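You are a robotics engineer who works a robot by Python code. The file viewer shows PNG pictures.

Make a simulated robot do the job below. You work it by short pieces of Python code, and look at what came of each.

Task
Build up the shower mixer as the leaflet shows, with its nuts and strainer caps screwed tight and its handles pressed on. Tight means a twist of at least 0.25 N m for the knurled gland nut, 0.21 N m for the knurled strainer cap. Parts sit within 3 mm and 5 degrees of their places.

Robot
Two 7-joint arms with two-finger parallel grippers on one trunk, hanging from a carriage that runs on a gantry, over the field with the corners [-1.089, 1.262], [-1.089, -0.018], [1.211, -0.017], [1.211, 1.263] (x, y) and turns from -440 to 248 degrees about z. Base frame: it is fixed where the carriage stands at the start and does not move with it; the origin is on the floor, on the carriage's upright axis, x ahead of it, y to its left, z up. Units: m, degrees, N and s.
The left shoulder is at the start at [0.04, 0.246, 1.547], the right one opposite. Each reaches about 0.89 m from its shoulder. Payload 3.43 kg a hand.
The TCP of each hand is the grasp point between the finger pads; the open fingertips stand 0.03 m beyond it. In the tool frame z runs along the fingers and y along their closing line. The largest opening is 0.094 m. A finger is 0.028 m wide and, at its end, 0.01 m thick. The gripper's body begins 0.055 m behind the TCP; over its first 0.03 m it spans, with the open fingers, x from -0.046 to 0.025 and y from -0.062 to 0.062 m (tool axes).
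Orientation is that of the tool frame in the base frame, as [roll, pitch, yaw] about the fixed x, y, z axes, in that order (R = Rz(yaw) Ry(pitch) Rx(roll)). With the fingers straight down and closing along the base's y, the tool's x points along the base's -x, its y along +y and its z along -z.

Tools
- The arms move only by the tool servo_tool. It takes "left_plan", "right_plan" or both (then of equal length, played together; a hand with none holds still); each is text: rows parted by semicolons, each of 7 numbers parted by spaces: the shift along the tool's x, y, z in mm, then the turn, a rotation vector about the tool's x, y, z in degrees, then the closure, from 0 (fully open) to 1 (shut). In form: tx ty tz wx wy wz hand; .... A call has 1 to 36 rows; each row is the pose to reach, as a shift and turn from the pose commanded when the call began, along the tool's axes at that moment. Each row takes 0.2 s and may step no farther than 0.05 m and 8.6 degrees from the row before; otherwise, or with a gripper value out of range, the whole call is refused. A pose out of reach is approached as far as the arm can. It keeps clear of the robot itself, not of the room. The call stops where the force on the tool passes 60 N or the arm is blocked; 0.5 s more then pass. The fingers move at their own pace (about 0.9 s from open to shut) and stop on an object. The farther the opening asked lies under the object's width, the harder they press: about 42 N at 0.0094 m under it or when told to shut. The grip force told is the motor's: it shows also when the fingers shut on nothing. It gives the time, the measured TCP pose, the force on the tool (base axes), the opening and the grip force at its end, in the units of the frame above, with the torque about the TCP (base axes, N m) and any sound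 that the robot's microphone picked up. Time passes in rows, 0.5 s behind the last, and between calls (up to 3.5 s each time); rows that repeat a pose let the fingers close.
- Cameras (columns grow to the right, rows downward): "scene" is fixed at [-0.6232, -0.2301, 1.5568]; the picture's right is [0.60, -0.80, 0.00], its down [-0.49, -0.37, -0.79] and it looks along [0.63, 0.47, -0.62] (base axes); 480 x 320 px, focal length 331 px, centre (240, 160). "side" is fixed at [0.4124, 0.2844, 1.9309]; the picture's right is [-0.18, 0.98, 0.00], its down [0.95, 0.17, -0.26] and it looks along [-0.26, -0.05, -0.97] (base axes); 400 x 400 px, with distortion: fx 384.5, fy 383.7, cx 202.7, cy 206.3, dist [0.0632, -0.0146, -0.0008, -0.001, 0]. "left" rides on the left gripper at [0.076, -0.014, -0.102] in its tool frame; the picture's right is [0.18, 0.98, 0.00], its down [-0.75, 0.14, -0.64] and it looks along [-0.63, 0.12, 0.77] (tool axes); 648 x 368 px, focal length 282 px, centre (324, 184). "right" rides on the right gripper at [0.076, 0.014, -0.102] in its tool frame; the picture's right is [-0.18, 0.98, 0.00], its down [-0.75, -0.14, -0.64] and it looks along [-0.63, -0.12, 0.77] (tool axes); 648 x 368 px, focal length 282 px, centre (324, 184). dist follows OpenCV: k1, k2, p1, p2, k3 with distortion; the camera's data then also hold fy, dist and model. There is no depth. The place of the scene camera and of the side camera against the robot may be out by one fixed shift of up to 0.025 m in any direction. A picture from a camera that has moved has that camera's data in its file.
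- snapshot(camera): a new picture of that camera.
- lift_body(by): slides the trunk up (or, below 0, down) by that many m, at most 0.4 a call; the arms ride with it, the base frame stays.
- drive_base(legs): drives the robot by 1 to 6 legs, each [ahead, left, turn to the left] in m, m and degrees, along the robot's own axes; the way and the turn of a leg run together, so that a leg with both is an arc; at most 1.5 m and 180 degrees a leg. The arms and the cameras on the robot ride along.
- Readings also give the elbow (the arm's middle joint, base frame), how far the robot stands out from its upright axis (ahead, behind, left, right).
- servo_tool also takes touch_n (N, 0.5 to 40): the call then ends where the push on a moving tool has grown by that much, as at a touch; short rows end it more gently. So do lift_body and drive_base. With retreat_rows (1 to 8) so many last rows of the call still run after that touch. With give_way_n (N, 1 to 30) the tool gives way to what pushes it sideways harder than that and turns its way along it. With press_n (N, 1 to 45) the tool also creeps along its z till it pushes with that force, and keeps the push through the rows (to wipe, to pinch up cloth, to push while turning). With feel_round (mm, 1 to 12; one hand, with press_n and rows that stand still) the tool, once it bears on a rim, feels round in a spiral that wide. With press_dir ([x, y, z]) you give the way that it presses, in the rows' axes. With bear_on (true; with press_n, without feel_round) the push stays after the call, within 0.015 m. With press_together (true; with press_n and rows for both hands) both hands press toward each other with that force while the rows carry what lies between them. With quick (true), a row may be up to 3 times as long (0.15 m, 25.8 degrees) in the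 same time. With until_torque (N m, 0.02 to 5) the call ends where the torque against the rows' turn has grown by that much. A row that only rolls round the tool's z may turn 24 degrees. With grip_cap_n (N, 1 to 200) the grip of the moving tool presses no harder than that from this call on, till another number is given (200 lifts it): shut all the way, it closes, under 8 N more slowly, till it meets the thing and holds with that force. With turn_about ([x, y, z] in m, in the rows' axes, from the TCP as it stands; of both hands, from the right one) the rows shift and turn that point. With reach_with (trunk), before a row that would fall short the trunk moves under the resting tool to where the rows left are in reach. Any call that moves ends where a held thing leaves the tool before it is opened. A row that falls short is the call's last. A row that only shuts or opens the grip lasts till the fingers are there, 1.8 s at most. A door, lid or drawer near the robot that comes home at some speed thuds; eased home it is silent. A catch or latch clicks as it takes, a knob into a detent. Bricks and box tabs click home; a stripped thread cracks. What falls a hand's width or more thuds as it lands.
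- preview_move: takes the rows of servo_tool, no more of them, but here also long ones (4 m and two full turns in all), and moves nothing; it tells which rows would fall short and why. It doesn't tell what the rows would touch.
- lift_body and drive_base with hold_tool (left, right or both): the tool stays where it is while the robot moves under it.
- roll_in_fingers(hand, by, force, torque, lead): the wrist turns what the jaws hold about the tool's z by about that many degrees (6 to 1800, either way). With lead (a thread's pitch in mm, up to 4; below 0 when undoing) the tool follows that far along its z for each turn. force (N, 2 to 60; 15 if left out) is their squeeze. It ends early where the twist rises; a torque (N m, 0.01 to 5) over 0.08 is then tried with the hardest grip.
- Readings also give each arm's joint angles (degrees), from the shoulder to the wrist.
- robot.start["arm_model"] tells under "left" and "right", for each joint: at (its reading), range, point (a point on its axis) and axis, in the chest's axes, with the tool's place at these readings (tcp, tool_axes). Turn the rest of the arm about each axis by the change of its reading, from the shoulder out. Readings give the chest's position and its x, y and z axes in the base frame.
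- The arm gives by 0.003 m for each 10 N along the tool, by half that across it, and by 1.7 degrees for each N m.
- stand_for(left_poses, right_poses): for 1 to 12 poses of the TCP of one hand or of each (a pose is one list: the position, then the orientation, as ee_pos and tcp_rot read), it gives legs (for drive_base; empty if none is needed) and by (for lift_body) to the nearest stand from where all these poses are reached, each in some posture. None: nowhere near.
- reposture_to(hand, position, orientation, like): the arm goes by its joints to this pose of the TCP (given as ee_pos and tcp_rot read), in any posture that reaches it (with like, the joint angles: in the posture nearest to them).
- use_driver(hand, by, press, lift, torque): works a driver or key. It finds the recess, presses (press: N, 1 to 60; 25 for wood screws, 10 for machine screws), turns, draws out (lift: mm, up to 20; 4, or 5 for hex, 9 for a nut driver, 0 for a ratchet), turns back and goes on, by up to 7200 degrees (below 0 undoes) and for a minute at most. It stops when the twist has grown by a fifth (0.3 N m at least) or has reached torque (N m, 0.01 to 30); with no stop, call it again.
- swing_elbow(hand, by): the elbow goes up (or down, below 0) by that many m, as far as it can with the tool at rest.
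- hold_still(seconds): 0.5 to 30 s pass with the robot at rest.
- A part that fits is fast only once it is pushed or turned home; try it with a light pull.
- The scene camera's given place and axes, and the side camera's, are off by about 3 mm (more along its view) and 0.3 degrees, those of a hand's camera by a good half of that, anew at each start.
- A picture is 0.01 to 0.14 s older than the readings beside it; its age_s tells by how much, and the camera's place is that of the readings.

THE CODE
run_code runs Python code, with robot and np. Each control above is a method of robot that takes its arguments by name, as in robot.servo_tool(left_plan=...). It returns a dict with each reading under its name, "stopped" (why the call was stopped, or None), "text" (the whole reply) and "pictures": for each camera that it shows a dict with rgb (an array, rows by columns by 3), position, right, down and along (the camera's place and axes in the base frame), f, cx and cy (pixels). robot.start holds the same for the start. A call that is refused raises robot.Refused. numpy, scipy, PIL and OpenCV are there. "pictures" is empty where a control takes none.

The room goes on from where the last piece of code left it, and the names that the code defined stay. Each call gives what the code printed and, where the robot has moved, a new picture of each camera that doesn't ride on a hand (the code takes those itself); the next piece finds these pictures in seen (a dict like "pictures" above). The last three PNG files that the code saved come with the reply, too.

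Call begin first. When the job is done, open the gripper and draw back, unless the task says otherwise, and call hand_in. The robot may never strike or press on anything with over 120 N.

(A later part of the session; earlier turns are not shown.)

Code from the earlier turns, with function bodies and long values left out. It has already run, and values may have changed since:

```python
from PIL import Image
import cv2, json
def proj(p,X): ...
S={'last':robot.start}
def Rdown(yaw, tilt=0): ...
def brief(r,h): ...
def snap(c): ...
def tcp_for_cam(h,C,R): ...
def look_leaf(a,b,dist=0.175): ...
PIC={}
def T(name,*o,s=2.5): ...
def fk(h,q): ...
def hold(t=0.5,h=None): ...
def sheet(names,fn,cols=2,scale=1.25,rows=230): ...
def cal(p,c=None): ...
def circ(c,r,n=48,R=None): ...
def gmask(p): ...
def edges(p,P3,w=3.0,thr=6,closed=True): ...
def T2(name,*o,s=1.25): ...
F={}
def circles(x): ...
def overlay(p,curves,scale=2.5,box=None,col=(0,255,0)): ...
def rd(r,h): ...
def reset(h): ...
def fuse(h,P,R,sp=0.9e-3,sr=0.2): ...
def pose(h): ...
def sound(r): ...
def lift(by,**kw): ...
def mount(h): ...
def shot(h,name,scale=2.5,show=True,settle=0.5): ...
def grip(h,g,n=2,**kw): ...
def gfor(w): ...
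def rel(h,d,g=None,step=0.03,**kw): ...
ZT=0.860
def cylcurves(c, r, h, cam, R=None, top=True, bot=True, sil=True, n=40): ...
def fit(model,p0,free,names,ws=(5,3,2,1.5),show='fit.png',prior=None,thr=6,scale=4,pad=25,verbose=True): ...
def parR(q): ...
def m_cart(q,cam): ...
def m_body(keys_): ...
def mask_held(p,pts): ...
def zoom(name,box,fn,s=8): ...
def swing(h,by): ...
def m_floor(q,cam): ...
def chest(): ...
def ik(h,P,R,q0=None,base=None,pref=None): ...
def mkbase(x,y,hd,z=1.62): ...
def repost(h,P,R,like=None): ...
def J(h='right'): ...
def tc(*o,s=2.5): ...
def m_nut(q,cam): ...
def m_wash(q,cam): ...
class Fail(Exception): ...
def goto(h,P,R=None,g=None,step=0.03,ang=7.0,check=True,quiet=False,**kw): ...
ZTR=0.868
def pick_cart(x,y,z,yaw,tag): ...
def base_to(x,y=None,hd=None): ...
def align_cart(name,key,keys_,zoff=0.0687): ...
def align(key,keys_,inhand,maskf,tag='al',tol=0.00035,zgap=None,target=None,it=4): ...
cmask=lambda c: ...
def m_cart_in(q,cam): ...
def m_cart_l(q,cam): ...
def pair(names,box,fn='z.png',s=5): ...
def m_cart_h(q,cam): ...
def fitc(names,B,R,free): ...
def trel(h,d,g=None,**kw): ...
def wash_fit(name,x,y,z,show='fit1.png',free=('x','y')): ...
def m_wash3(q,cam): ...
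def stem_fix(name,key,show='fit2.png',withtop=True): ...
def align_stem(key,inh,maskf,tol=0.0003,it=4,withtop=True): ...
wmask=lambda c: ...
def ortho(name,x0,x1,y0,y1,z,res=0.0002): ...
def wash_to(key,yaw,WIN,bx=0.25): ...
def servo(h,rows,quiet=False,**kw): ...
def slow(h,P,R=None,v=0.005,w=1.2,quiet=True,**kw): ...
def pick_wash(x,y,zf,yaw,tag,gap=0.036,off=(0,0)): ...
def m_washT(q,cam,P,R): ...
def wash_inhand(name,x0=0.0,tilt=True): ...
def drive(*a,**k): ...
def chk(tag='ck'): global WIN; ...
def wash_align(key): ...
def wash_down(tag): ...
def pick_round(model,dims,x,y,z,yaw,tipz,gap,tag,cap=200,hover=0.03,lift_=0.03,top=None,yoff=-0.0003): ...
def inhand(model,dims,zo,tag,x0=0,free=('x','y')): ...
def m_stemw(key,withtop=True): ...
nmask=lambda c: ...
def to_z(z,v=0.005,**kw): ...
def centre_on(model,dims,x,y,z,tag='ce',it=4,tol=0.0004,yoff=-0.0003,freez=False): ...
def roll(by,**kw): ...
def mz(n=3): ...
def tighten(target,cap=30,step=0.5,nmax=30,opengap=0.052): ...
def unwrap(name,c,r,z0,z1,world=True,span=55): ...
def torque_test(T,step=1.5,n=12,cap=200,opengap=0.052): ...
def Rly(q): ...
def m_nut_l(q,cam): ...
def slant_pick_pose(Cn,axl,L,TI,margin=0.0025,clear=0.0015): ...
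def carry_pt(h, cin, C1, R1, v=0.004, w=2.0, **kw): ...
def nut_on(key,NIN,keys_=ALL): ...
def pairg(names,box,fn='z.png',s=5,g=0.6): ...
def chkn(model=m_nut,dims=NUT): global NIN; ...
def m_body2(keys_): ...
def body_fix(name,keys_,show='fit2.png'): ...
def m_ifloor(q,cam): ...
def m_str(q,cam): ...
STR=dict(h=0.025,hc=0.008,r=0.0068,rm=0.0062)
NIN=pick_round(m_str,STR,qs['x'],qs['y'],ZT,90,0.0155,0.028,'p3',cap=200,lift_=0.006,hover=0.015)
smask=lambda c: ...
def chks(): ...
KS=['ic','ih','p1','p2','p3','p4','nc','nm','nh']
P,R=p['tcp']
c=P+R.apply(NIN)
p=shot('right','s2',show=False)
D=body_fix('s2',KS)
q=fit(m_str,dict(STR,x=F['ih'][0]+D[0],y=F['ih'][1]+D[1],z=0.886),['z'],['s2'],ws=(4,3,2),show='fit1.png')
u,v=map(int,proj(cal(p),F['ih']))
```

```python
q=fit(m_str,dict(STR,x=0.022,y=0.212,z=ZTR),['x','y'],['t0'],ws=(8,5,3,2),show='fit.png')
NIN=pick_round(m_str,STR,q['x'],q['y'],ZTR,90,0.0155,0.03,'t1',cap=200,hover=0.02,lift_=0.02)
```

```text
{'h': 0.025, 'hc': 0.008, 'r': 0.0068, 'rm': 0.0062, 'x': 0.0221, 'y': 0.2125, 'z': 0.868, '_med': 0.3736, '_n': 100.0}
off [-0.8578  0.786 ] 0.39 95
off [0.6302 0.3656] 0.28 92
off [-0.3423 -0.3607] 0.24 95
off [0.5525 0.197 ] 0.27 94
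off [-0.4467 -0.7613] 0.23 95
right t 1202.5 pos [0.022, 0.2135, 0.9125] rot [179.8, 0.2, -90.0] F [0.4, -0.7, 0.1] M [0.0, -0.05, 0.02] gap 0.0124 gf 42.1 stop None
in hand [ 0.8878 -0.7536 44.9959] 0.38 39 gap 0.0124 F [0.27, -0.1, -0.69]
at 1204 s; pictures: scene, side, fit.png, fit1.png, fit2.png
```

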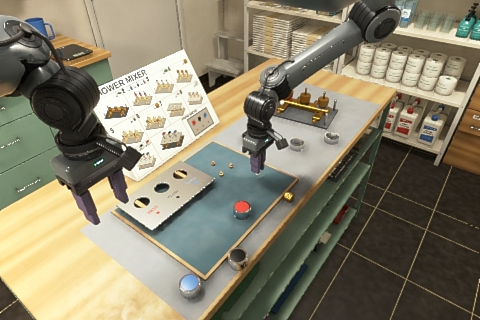

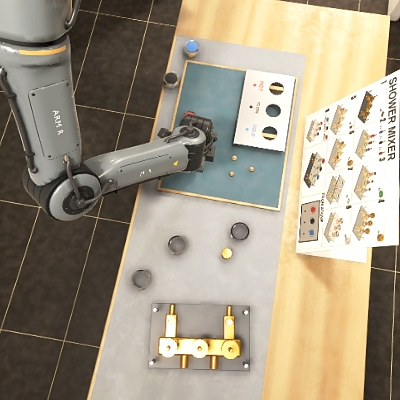

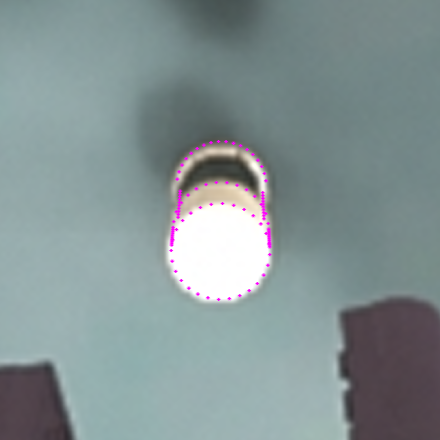

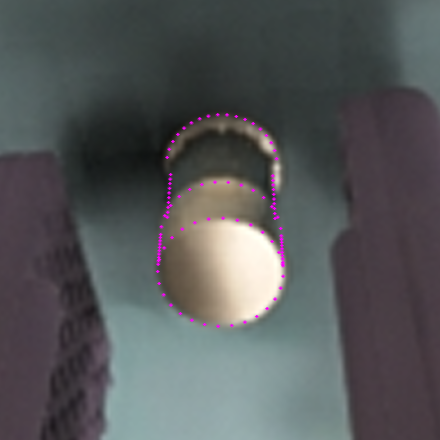

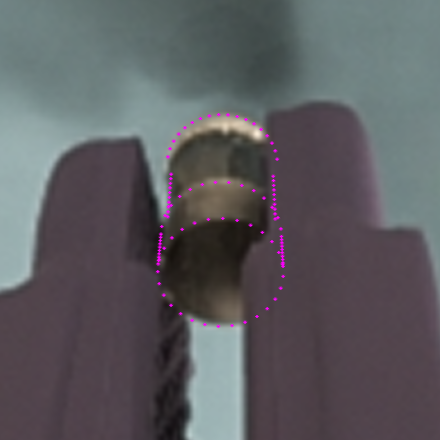

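```python
slow('right',[0.04,0.262,0.94],Rdown(90),v=0.005);chks()
drive(dx=0.12);chks()
drive(dx=0.12);chks()
drive(dx=0.08);chks()
print(pose('right')[0],S['last']['robot x, y, heading']);J()
```

```text
in hand [ 0.8254 -0.7152 44.9949] 0.37 42 gap 0.0124 F [0.13, -0.08, 0.19]
base [-0.0481, 0.0063, 90.4] None [-0.327, 0.2148, 1.1543] [0.16, 0.2641, 0.9394]
in hand [ 0.7228 -0.741  44.9937] 0.43 38 gap 0.0124 F [0.06, 0.04, 0.32]
base [0.0704, 0.0058, 90.1] None [-0.2066, 0.2143, 1.1544] [0.2802, 0.2623, 0.9401]
in hand [ 0.9023 -0.7757 44.9932] 0.39 34 gap 0.0124 F [0.25, 0.09, 0.08]
base [0.1535, 0.0004, 90.2] None [-0.1278, 0.2123, 1.1537] [0.359, 0.2607, 0.9409]
in hand [ 0.868  -0.7355 44.9934] 0.25 37 gap 0.0124 F [-0.07, -0.07, 0.04]
[0.3591 0.2606 0.9403] [0.1538, 0.0004, 90.2]
[-1.9, 33.4, -43.5, 88.8, -41.5, -55.5, 85.3]
at 1213 s; pictures: scene, side, fit2.png
```

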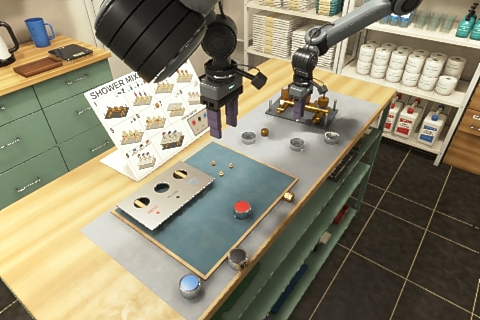

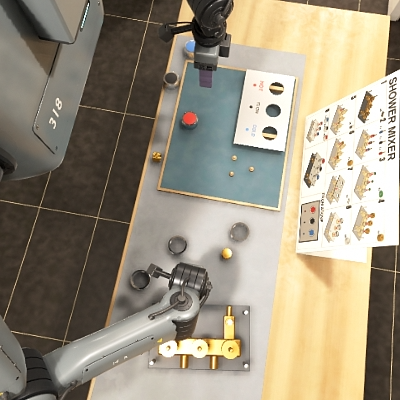

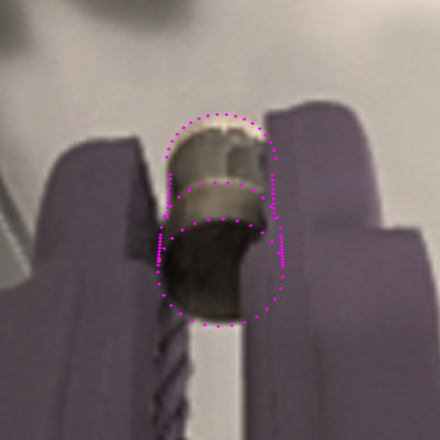

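```python
to_z(0.962)
R=Rdown(90);tgt=F['ic']+[0,0,0.012]-R.apply(NIN)
slow('right',[tgt[0],tgt[1],0.962],R,v=0.005)
to_z(0.9016+0.005+NIN[2],v=0.002)
d=align('ic',KS,NIN,smask,tag='s1',tol=0.0005,it=3)
p=shot('right','s1',show=False);P,R=p['tcp'];c=P+R.apply(NIN);print(c)
mask_held(p,smask(c));D=body_fix('s1',KS);print((F['ic']+D-c)*1000)
u,v=map(int,proj(cal(p),c))
zoom('s1',(u-45,v-45,u+45,v+35),'z.png',10)
```

```text
body seen at [ 0.2169 -0.8013 -1.0968] med 0.46 91 ['ic', 'ih', 'p1', 'p2', 'nc', 'nm']
need [ 0.4008 -1.4554 -6.6474]
body seen at [ 0.493  -0.6663 -0.9709] med 0.41 87 ['ic', 'p1', 'p2', 'nc', 'nm']
need [ 0.5688  0.0572 -6.7513]
body seen at [-0.2916 -0.1288 -0.7522] med 0.49 91 ['ic', 'ih', 'p1', 'p2', 'nc', 'nm']
need [-0.8546  0.321  -6.6914]
[0.4476 0.2241 0.9077]
body seen at [ 0.2532  0.0921 -0.6784] med 0.43 89 ['ic', 'ih', 'p1', 'p2', 'nc', 'nm']
[ 0.5549  0.0988 -6.7268]
at 1223 s; pictures: scene, side, fit2.png, z.png
```

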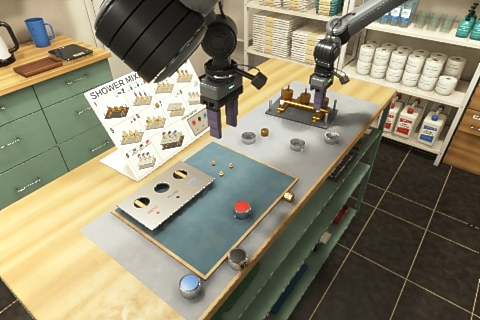

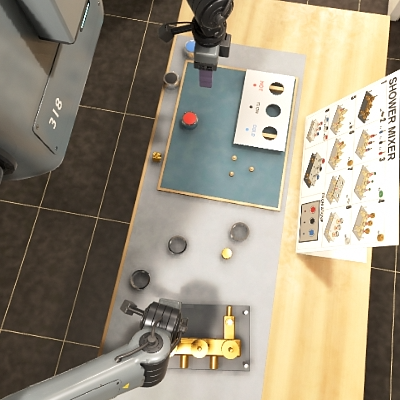

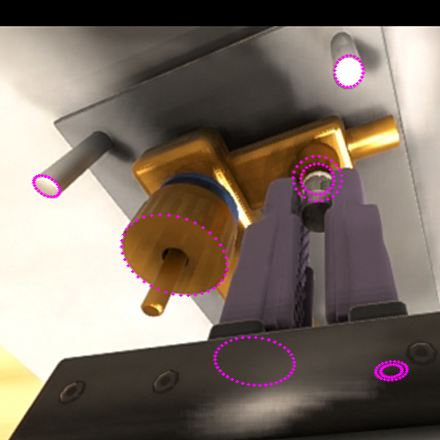

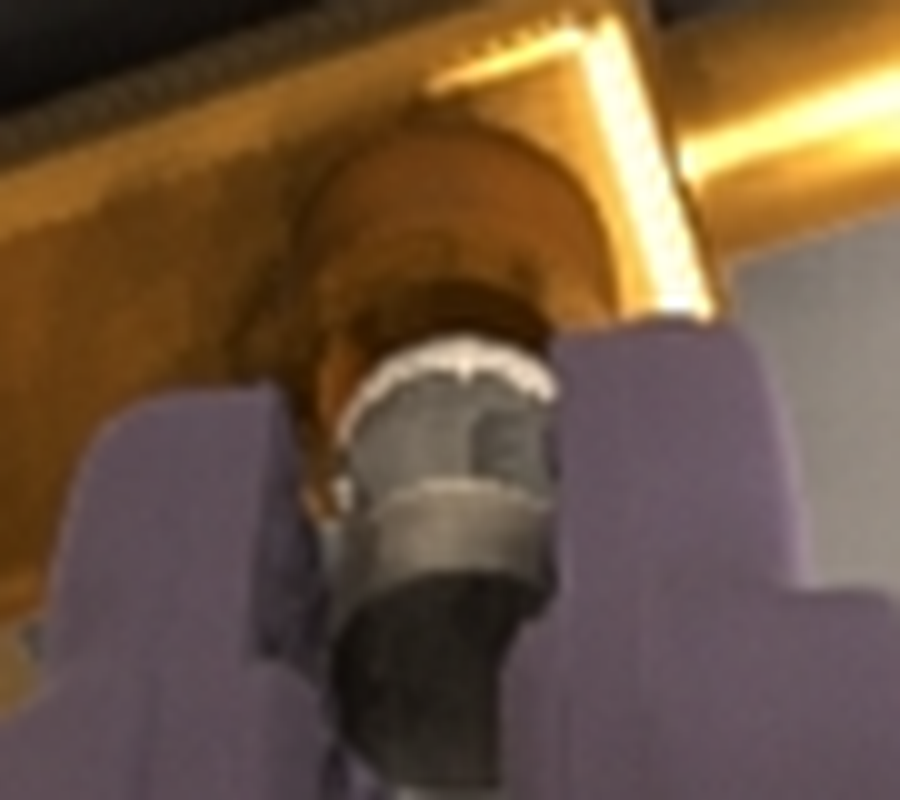

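```python
r=rel('right',[0.0002,0,-0.024],step=0.001,touch_n=3)
p=shot('right','s1',show=False);P,R=p['tcp'];c=P+R.apply(NIN);print(c,S['last'].get('right_mean force'))
u,v=map(int,proj(cal(p),c))
zoom('s1',(u-45,v-45,u+45,v+35),'z.png',10)
```

```text
right t 1228.2 pos [0.4473, 0.2251, 0.9318] rot [179.7, 0.2, -89.9] F [0.7, 0.0, 1.3] M [-0.02, 0.02, 0.05] gap 0.0124 gf 42.3 stop stopped in row 23 (right hand): the force on the tool changed by as much as was asked; the commanded pose now lies on the row's line, as far along as the tool got
   >> stopped in row 23 (right hand): the force on the tool changed by as much as was asked; the commanded pose now lies on the row's line, as far along as the tool got
[0.4479 0.224  0.8871] [-0.44, -0.03, -0.07]
at 1229 s; pictures: scene, side, z.png
```

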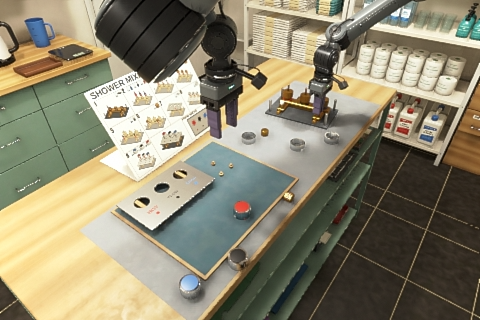

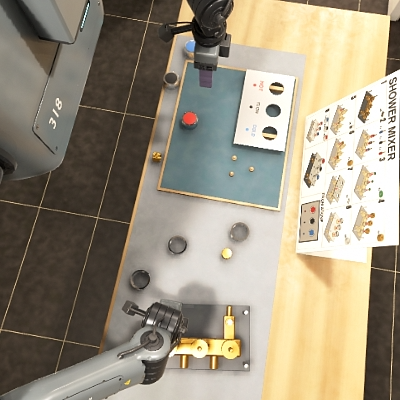

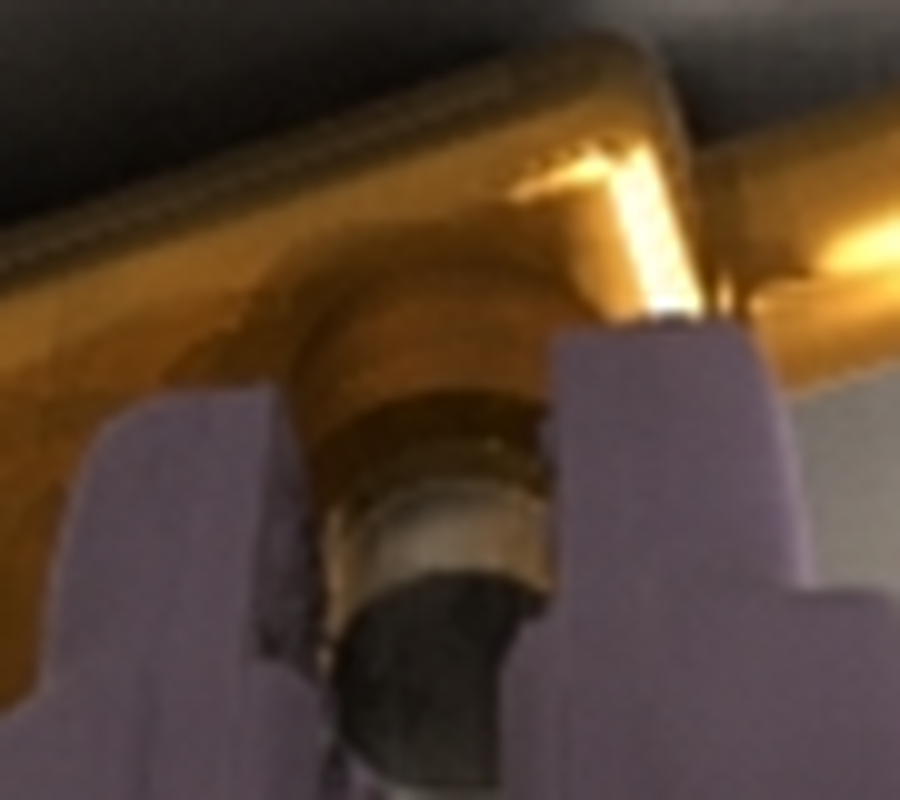

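```python
grip('right',gfor(0.028));rel('right',[0,0,0.03],step=0.006)
p=shot('right','s2',show=False);D=body_fix('s2',KS)
q=fit(m_str,dict(STR,x=F['ic'][0]+D[0],y=F['ic'][1]+D[1],z=0.886),['z'],['s2'],ws=(4,3,2),show='fit1.png')
goto('right',[0.40,0.26,0.985],Rdown(90),step=0.015)
base_to(0.05,0.003,90)
goto('right',[0.249,0.334,0.97],Rdown(90),g=gfor(0.05),step=0.02)
shot('right','c0');J()
goto('right',[0.249,0.31,0.95],Rdown(90),step=0.02)
shot('right','c1')
```

```text
right t 1229.8 pos [0.4476, 0.2263, 0.9309] rot [-179.8, -0.2, -89.9] F [0.4, 0.7, 0.1] M [-0.01, -0.02, 0.0] gap 0.0283 gf 0.0 stop None
right t 1231.4 pos [0.4473, 0.2254, 0.9623] rot [-179.8, -0.2, -89.9] F [0.1, -0.1, 0.1] M [-0.01, 0.01, 0.02] gap 0.0283 gf 0.2 stop None
body seen at [-0.036   0.2489 -0.9855] med 0.51 103 ['ic', 'ih', 'p1', 'p2', 'nc', 'nm']
{'h': 0.025, 'hc': 0.008, 'r': 0.0068, 'rm': 0.0062, 'x': 0.4479, 'y': 0.2243, 'z': 0.8866, '_med': 0.4376, '_n': 79.0}
right t 1233.3 pos [0.3993, 0.2599, 0.9847] rot [-179.7, -0.2, -89.9] F [-0.3, -0.4, 0.3] M [0.01, 0.02, -0.01] gap 0.0283 gf 0.0 stop None
base [0.0501, 0.006, 89.7] None [-0.2309, 0.2167, 1.1539] [0.2954, 0.2635, 0.9864]
right t 1236.2 pos [0.2473, 0.3336, 0.9684] rot [180.0, 0.1, -90.0] F [-0.7, 0.6, -0.2] M [0.02, 0.0, 0.0] gap 0.0506 gf 0.0 stop None
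[5.2, 27.6, -36.4, 84.0, -55.3, -58.8, 89.0]
right t 1237.5 pos [0.2501, 0.3099, 0.9472] rot [179.9, 0.1, -90.0] F [0.9, 0.3, -0.4] M [-0.01, 0.01, 0.01] gap 0.0506 gf 0.0 stop None
at 1238 s; pictures: scene, side, fit1.png, c0.png, c1.png
```

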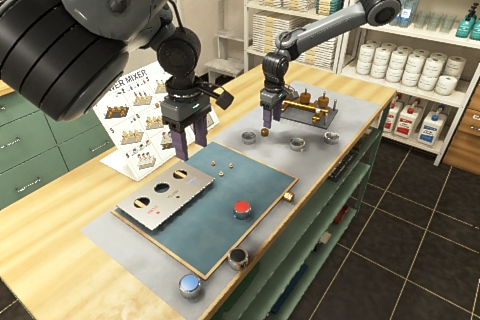

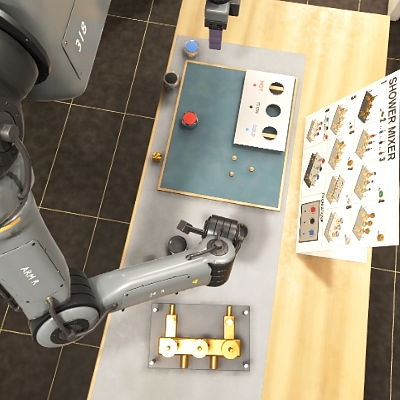

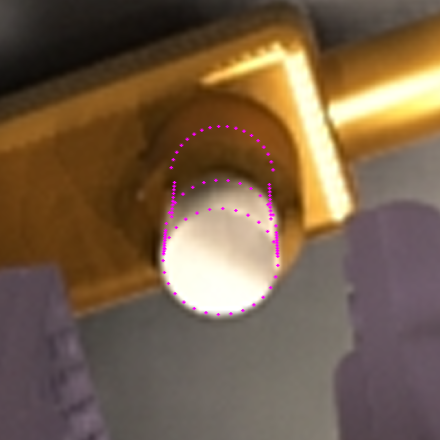

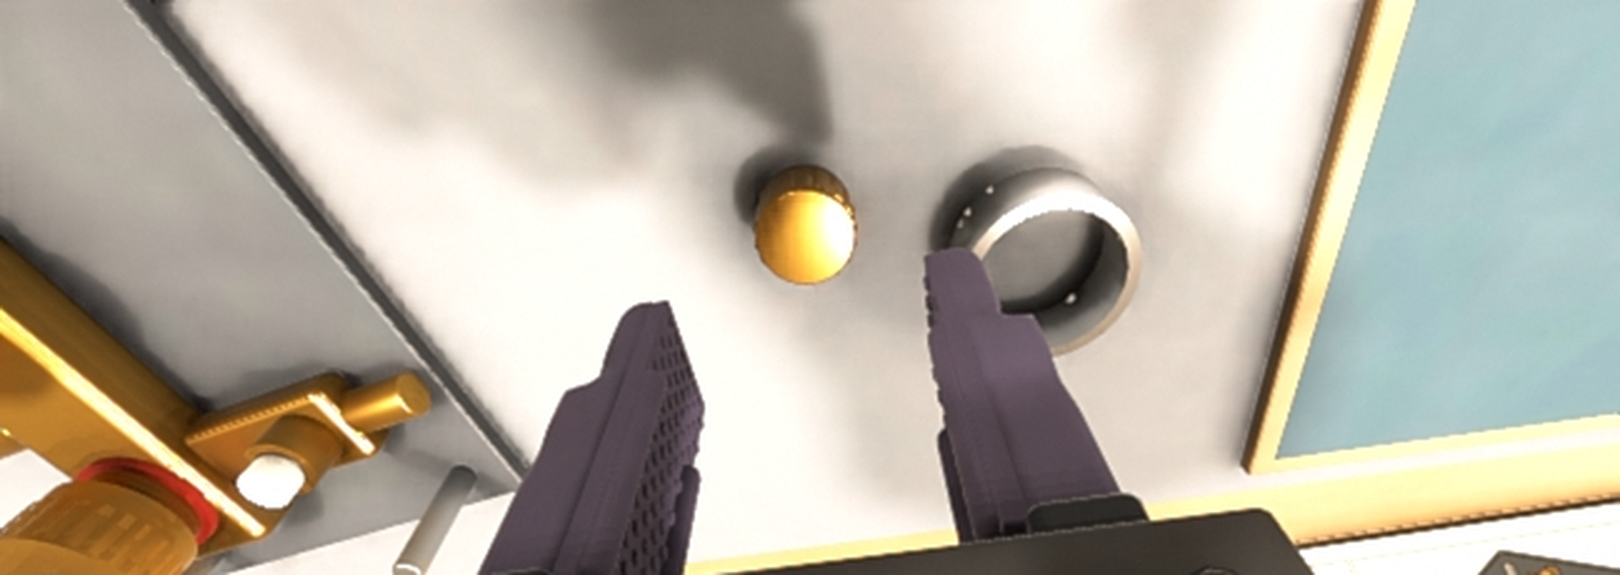

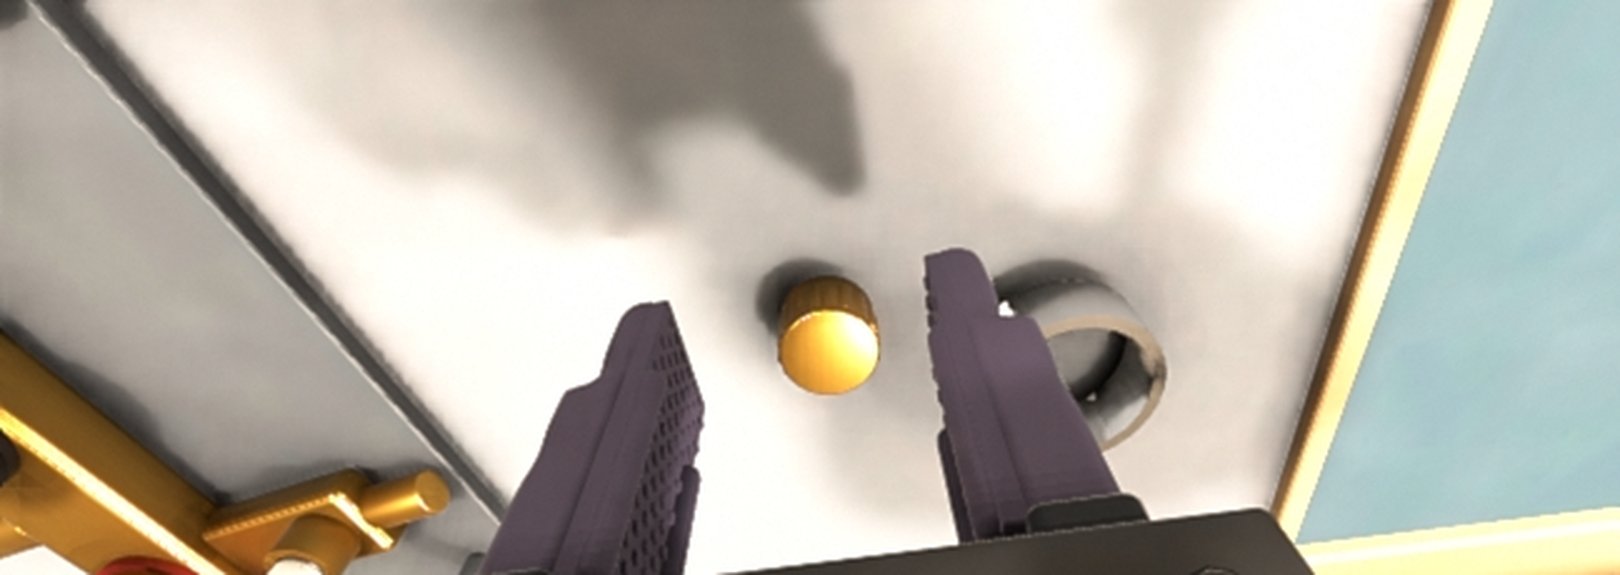

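```python
def m_cap(q,cam):
    return cylcurves(np.array([q['x'],q['y'],q['z']]),q['r'],q['h'],cam,parR(q))
q=fit(m_cap,dict(x=0.249,y=0.334,z=ZT,r=0.014,h=0.02),['x','y','r','h'],['c0','c1'],ws=(6,4,3,2,1.5),show='fit.png')
qs=fit(m_nut,dict(x=0.181,y=0.36,z=ZT,r=0.027,h=0.024,ri=0.023),['x','y','r','h','ri'],['c0','c1'],ws=(6,4,3,2,1.5),show='fit1.png')
```

```text
{'x': 0.2491, 'y': 0.3362, 'z': 0.86, 'r': 0.0135, 'h': 0.0226, '_med': 0.293, '_n': 149.0}
{'x': 0.184, 'y': 0.3589, 'z': 0.86, 'r': 0.0248, 'h': 0.0273, 'ri': 0.021, '_med': 0.2489, '_n': 94.0}
at 1238 s; pictures: fit.png, fit1.png
```

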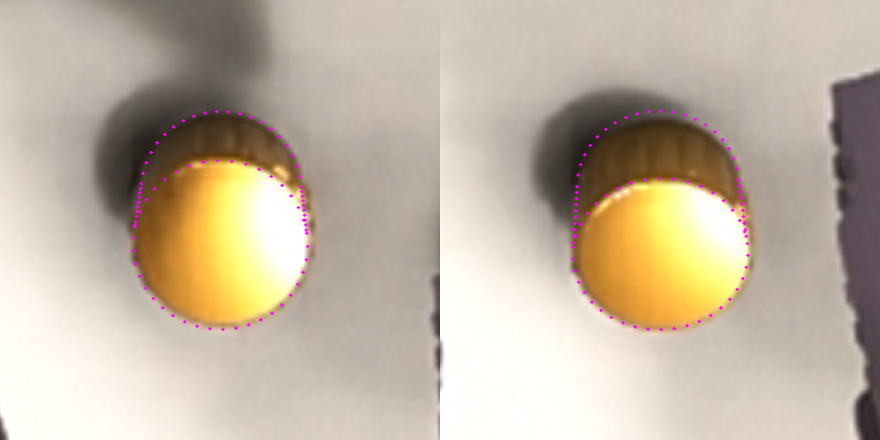

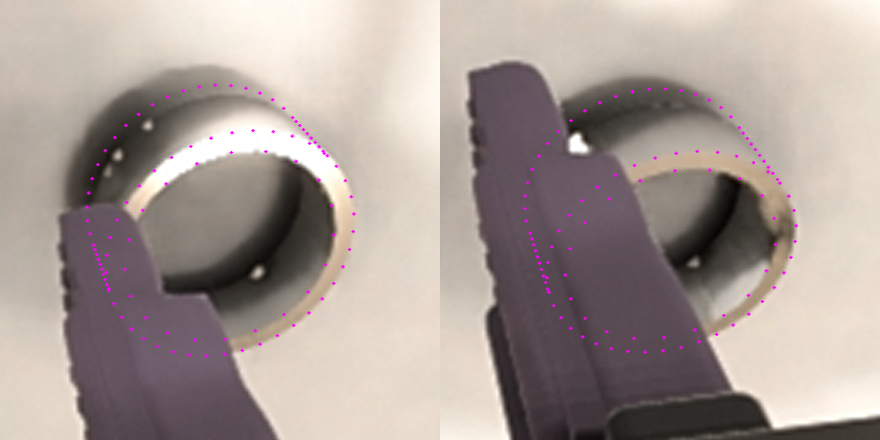

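```python
CAP=dict(r=0.0137,h=0.0215)
NIN=pick_round(m_cap,CAP,0.249,0.3355,ZT,90,0.006,0.042,'c2',cap=200,hover=0.02,lift_=0.015)
```

```text
off [-0.7723 -0.3665] 0.42 73
off [-0.1351 -1.6806] 0.5 60
off [-0.3199  1.1215] 0.42 67
off [-0.0376  1.1115] 0.57 65
off [-0.586  -0.8865] 0.46 58
right t 1247.8 pos [0.2494, 0.3364, 0.8963] rot [179.8, -0.1, -90.1] F [0.1, 0.2, 0.1] M [0.01, 0.02, -0.01] gap 0.0267 gf 42.0 stop None
in hand [ 0.0759 -0.4217 36.4484] 0.36 50 gap 0.0267 F [-0.16, -0.23, -0.5]
at 1249 s; pictures: scene, side, fit1.png, fit2.png
```

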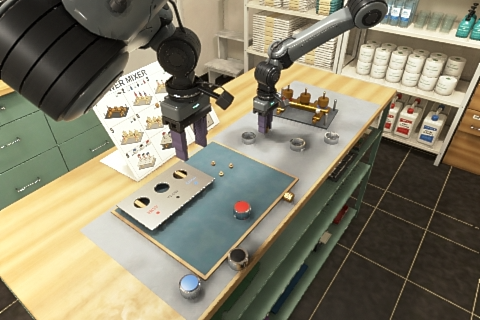

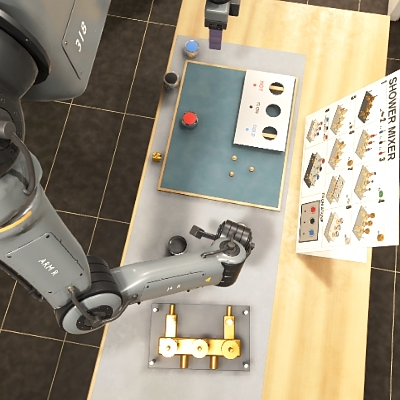

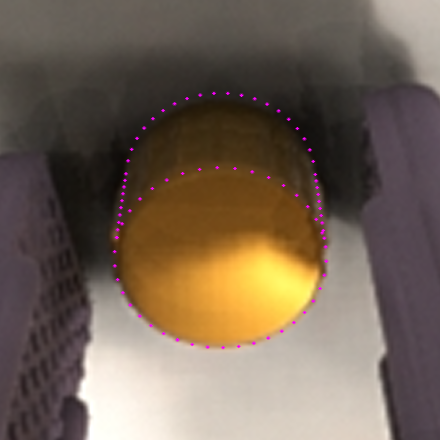

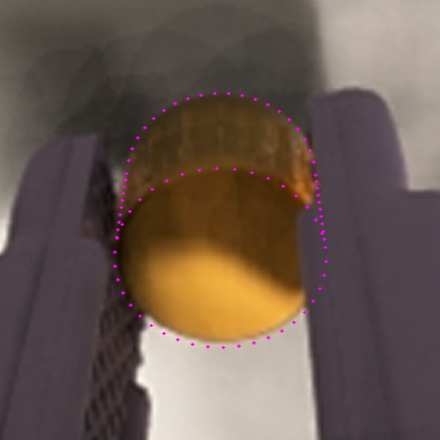

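```python
slow('right',[0.29,0.345,0.935],Rdown(90),v=0.005)
p=shot('right','c3',show=False);P,R=p['tcp'];b=P+R.apply(NIN)
q=fit(m_cap,dict(CAP,x=b[0],y=b[1],z=b[2]),['x','y','h','r'],['c3'],ws=(3,2,1.5),show='fit.png');print(R.inv().apply(np.array([q['x'],q['y'],q['z']])-P)*1000)
u,v=map(int,proj(cal(p),b))
zoom('c3',(u-45,v-30,u+45,v+50),'z.png',10)
```

```text
{'r': 0.0135, 'h': 0.0205, 'x': 0.2899, 'y': 0.345, 'z': 0.8981, '_med': 0.1528, '_n': 55.0}
[ 0.0459 -0.3707 36.4484]
at 1252 s; pictures: scene, side, fit.png, z.png
```

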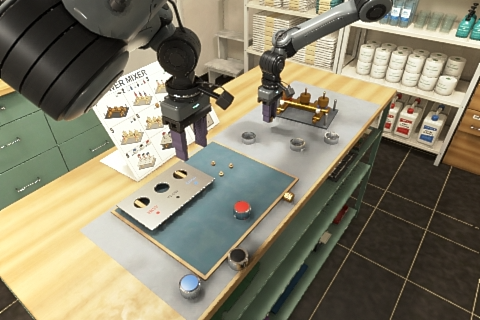

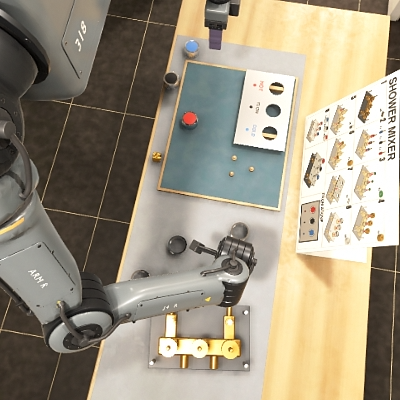

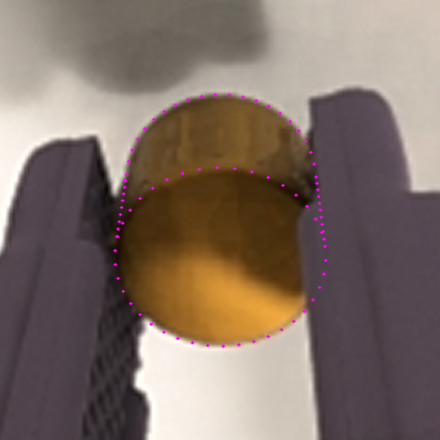

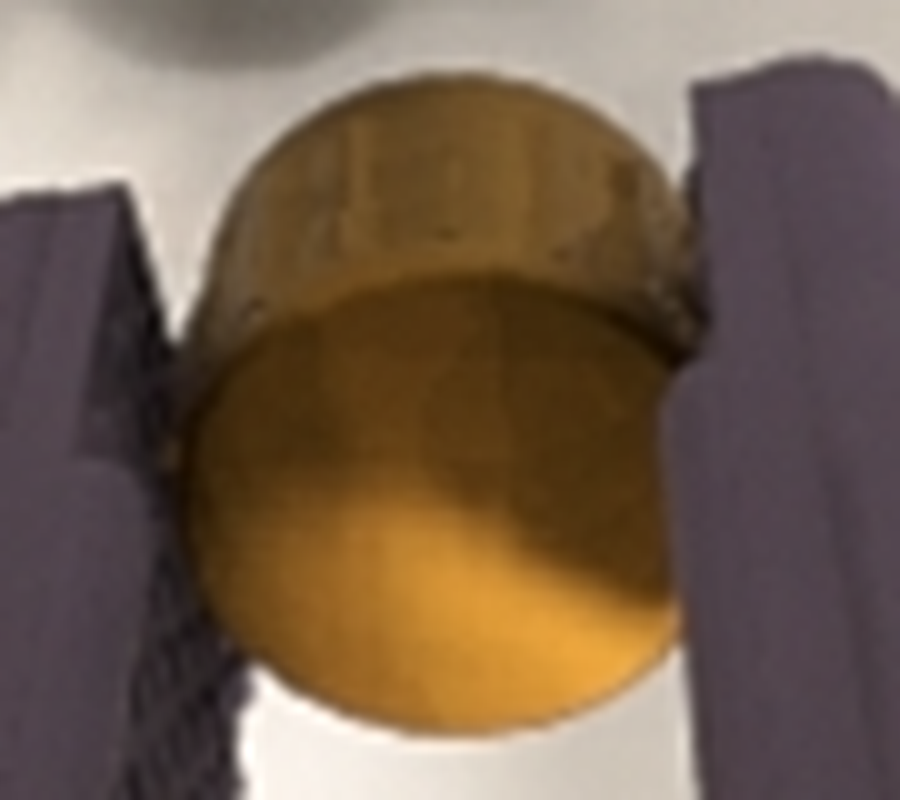

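```python
CAP=dict(r=0.0135,h=0.0205);NIN=np.array([0.00005,-0.0004,0.03645])
cmask=lambda c:[circ(c,0.0137),circ(c+[0,0,0.0205],0.0137)]
def chkc():
    v=inhand(m_cap,CAP,NIN[2],'ck',x0=NIN[0])
    if abs(v[0]-NIN[0])>0.0008: raise Fail('moved in hand')
to_z(0.958);drive(dx=0.10);chkc()
R=Rdown(90);tgt=F['ih']-R.apply(NIN)
slow('right',[tgt[0],tgt[1],0.958],R,v=0.005)
to_z(0.914+NIN[2],v=0.002)
d=align('ih',KS,NIN,cmask,tag='s1',tol=0.0005,it=3)
p=shot('right','s1',show=False);P,R=p['tcp'];c=P+R.apply(NIN);print(c)
mask_held(p,cmask(c));D=body_fix('s1',KS);print((F['ih']+D-c)*1000)
u,v=map(int,proj(cal(p),c))
zoom('s1',(u-45,v-45,u+45,v+35),'z.png',10);J()
```

```text
base [0.1443, 0.0077, 89.8] None [-0.1316, 0.2168, 1.1549] [0.389, 0.3454, 0.9585]
in hand [ 0.1919 -0.464  36.4507] 0.17 45 gap 0.0267 F [0.16, 0.28, -0.32]
body seen at [ 0.2356  0.8852 -1.4258] med 0.29 75 ['ih', 'p3', 'p4', 'nm', 'nh']
need [  0.0092   0.8282 -13.4228]
body seen at [-0.0397  0.47   -1.0965] med 0.26 74 ['ih', 'p3', 'p4', 'nm', 'nh']
need [ -0.1915  -0.5795 -13.1717]
body seen at [-0.5314  0.7253 -0.9905] med 0.29 74 ['ih', 'p3', 'p4', 'nm', 'nh']
need [ -0.881    0.3136 -12.9443]
[0.4244 0.3722 0.9136]
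body seen at [ 0.1921  0.7651 -1.1836] med 0.27 74 ['ih', 'p3', 'p4', 'nm', 'nh']
[  0.7192  -0.0324 -13.1692]
[9.8, 31.5, -35.6, 73.7, -52.4, -49.8, 80.5]
at 1262 s; pictures: scene, side, fit2.png, z.png
```

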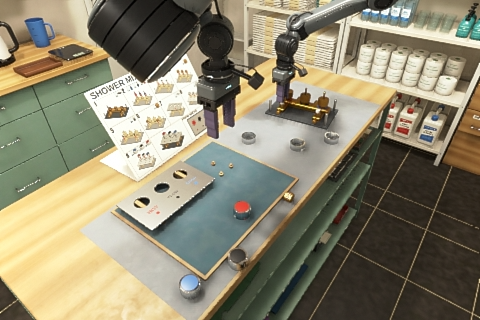

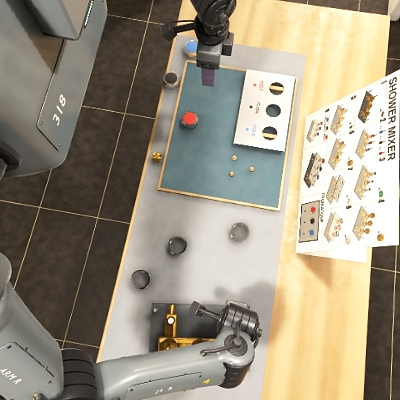

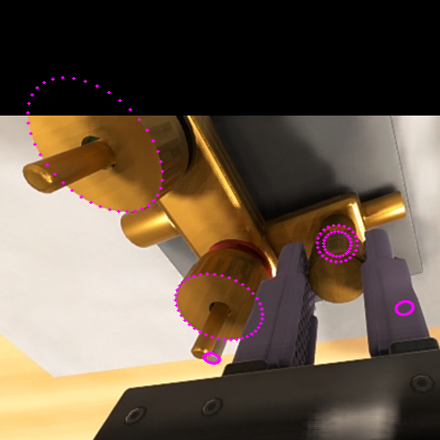

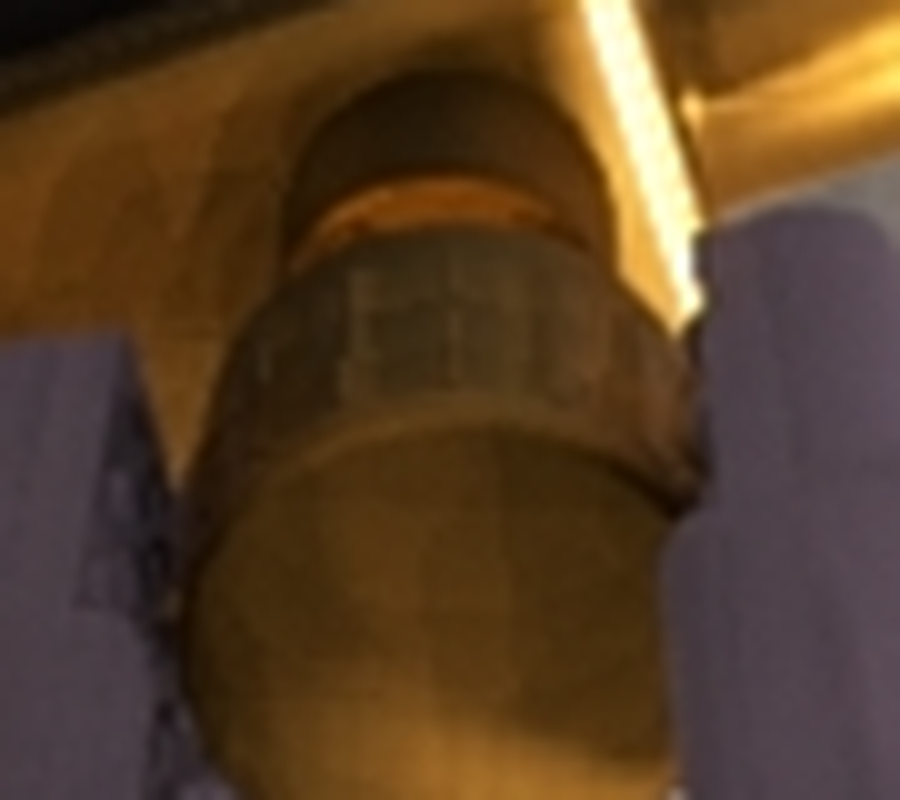

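```python
r=rel('right',[0.0003,0,-0.022],step=0.001,touch_n=3)
p=shot('right','s1',show=False);P,R=p['tcp'];c=P+R.apply(NIN);print(c,S['last'].get('right_mean force'))
mask_held(p,cmask(c));D=body_fix('s1',KS);print((F['ih']+D-c)*1000)
u,v=map(int,proj(cal(p),c))
zoom('s1',(u-45,v-35,u+45,v+45),'z.png',10)
```

```text
right t 1265.9 pos [0.4234, 0.3724, 0.9384] rot [-179.9, 0.3, -90.0] F [-0.3, 0.3, 0.5] M [0.0, -0.01, -0.04] gap 0.0267 gf 41.7 stop stopped in row 15 (right hand): the force on the tool changed by as much as was asked; the commanded pose now lies on the row's line, as far along as the tool got
   >> stopped in row 15 (right hand): the force on the tool changed by as much as was asked; the commanded pose now lies on the row's line, as far along as the tool got
[0.4234 0.3719 0.9016] [0.12, 0.14, 0.28]
body seen at [-0.4086  1.014  -1.4992] med 0.28 60 ['ih', 'p3', 'p4', 'nm', 'nh']
[ 1.1365  0.52   -1.4893]
at 1266 s; pictures: scene, side, fit2.png, z.png
```

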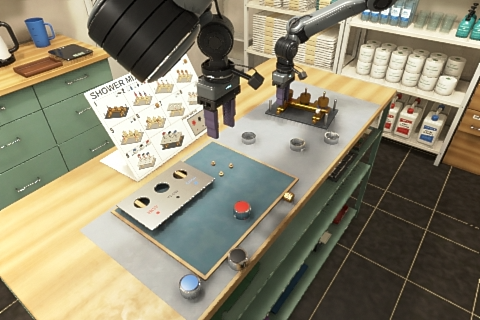

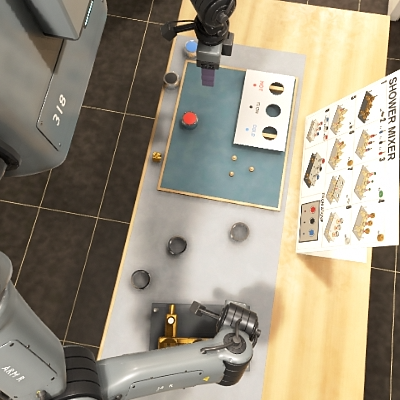

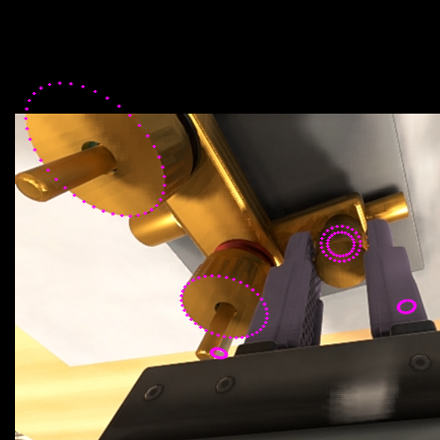

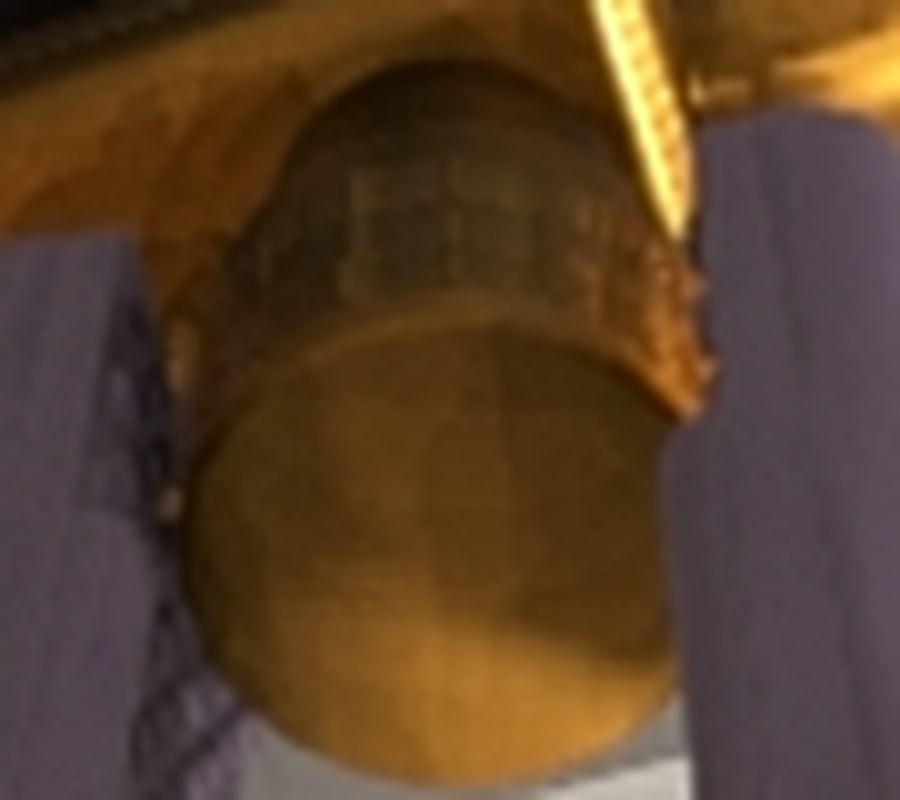

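```python
rel('right',[0.0009,0.0003,0.0015],step=0.001)
d=align('ih',KS,NIN,cmask,tag='s1',tol=0.0005,it=3)
r=rel('right',[0,0,-0.012],step=0.0007,touch_n=4)
p=shot('right','s1',show=False);P,R=p['tcp'];c=P+R.apply(NIN);print(c,S['last'].get('right_mean force'))
mask_held(p,cmask(c));D=body_fix('s1',KS);print((F['ih']+D-c)*1000)
u,v=map(int,proj(cal(p),c))
zoom('s1',(u-45,v-35,u+45,v+45),'z.png',10)
```

```text
right t 1267.0 pos [0.426, 0.3721, 0.9395] rot [-179.9, 0.3, -90.0] F [0.4, 0.6, 0.1] M [0.01, -0.04, -0.01] gap 0.0267 gf 42.0 stop None
body seen at [ 0.3862  0.5217 -0.7311] med 0.27 62 ['ih', 'p3', 'p4', 'nm', 'nh']
need [ 0.0734 -0.1644 -2.2573]
right t 1268.8 pos [0.4253, 0.3726, 0.9378] rot [-179.9, 0.3, -90.0] F [0.5, -0.3, 0.4] M [-0.03, -0.01, 0.0] gap 0.0267 gf 42.1 stop stopped in row 4 (right hand): the force on the tool changed by as much as was asked; the commanded pose now lies on the row's line, as far along as the tool got
   >> stopped in row 4 (right hand): the force on the tool changed by as much as was asked; the commanded pose now lies on the row's line, as far along as the tool got
[0.4255 0.3728 0.9021] [-0.17, 0.51, 0.06]
body seen at [ 0.5746  1.2463 -0.9353] med 0.27 59 ['ih', 'p3', 'p4', 'nm', 'nh']
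[ 0.0371 -0.0741 -1.4429]
at 1269 s; pictures: scene, side, fit2.png, z.png
```

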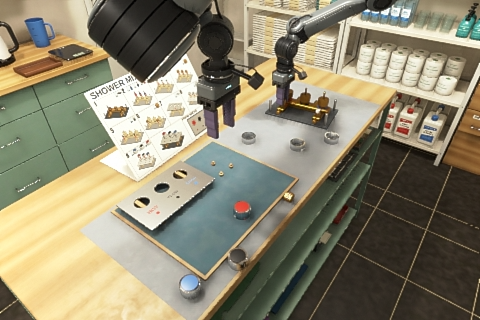

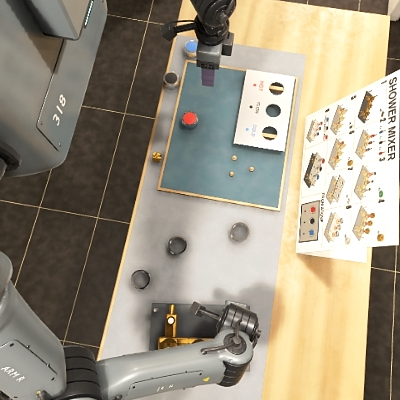

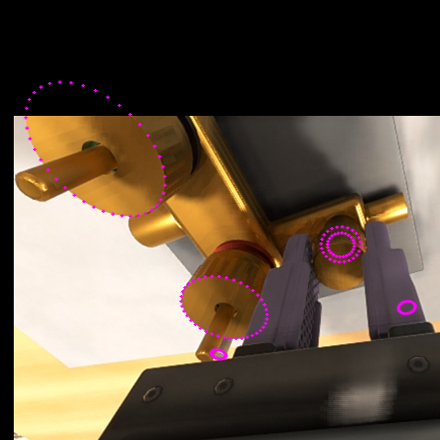

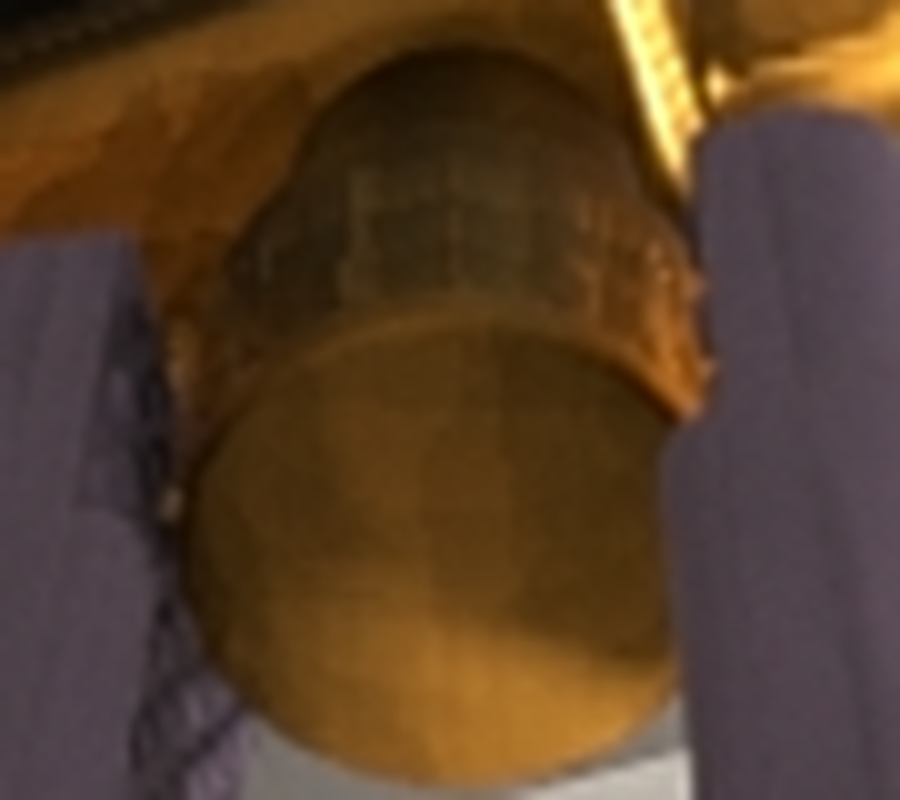

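```python
def m_boss(q,cam):
    return cylcurves(np.array([q['x'],q['y'],q['z']]),q['r'],q['h'],cam)
# calibrate the boss foot on the picture of the cold inlet
PIC['s2'].pop('mask',None)
p=PIC['s2'];D=body_fix('s2',KS,show=None)
qb=fit(lambda q,cam:m_boss(dict(q,h=q['zt']-q['z']),cam),dict(x=F['ic'][0]+D[0],y=F['ic'][1]+D[1],z=0.888,zt=0.9010,r=0.0106),['x','y','z','r'],['s2'],ws=(3,2,1.5),show='fit.png',thr=3)
p=PIC['s1'];P,R=p['tcp'];c=P+R.apply(NIN)
im=p['rgb'].astype(float);u,v=map(int,proj(cal(p),c));cr=im[v-40:v+20,u-40:u+40];cr=np.clip((cr/255)**0.6*330,0,255).astype(np.uint8)
big=cv2.resize(cr,None,fx=12,fy=12,interpolation=cv2.INTER_CUBIC)
for cc,_ in cylcurves(np.array([c[0],c[1],c[2]-(qb['zt']-qb['z'])]),qb['r'],0.012,cal(p)['position'],top=False)+cylcurves(c,0.0135,0.0205,cal(p)['position'],top=False):
    for a,b in proj(cal(p),cc): cv2.circle(big,(int((a-(u-40))*12),int((b-(v-40))*12)),2,(255,0,255),-1)
Image.fromarray(big).save('z.png')
```

```text
body seen at [-0.036   0.2489 -0.9855] med 0.51 103 ['ic', 'ih', 'p1', 'p2', 'nc', 'nm']
{'x': 0.4481, 'y': 0.2245, 'z': 0.8838, 'zt': 0.901, 'r': 0.0106, '_med': 0.1478, '_n': 64.0}
at 1269 s; pictures: fit.png, z.png
```

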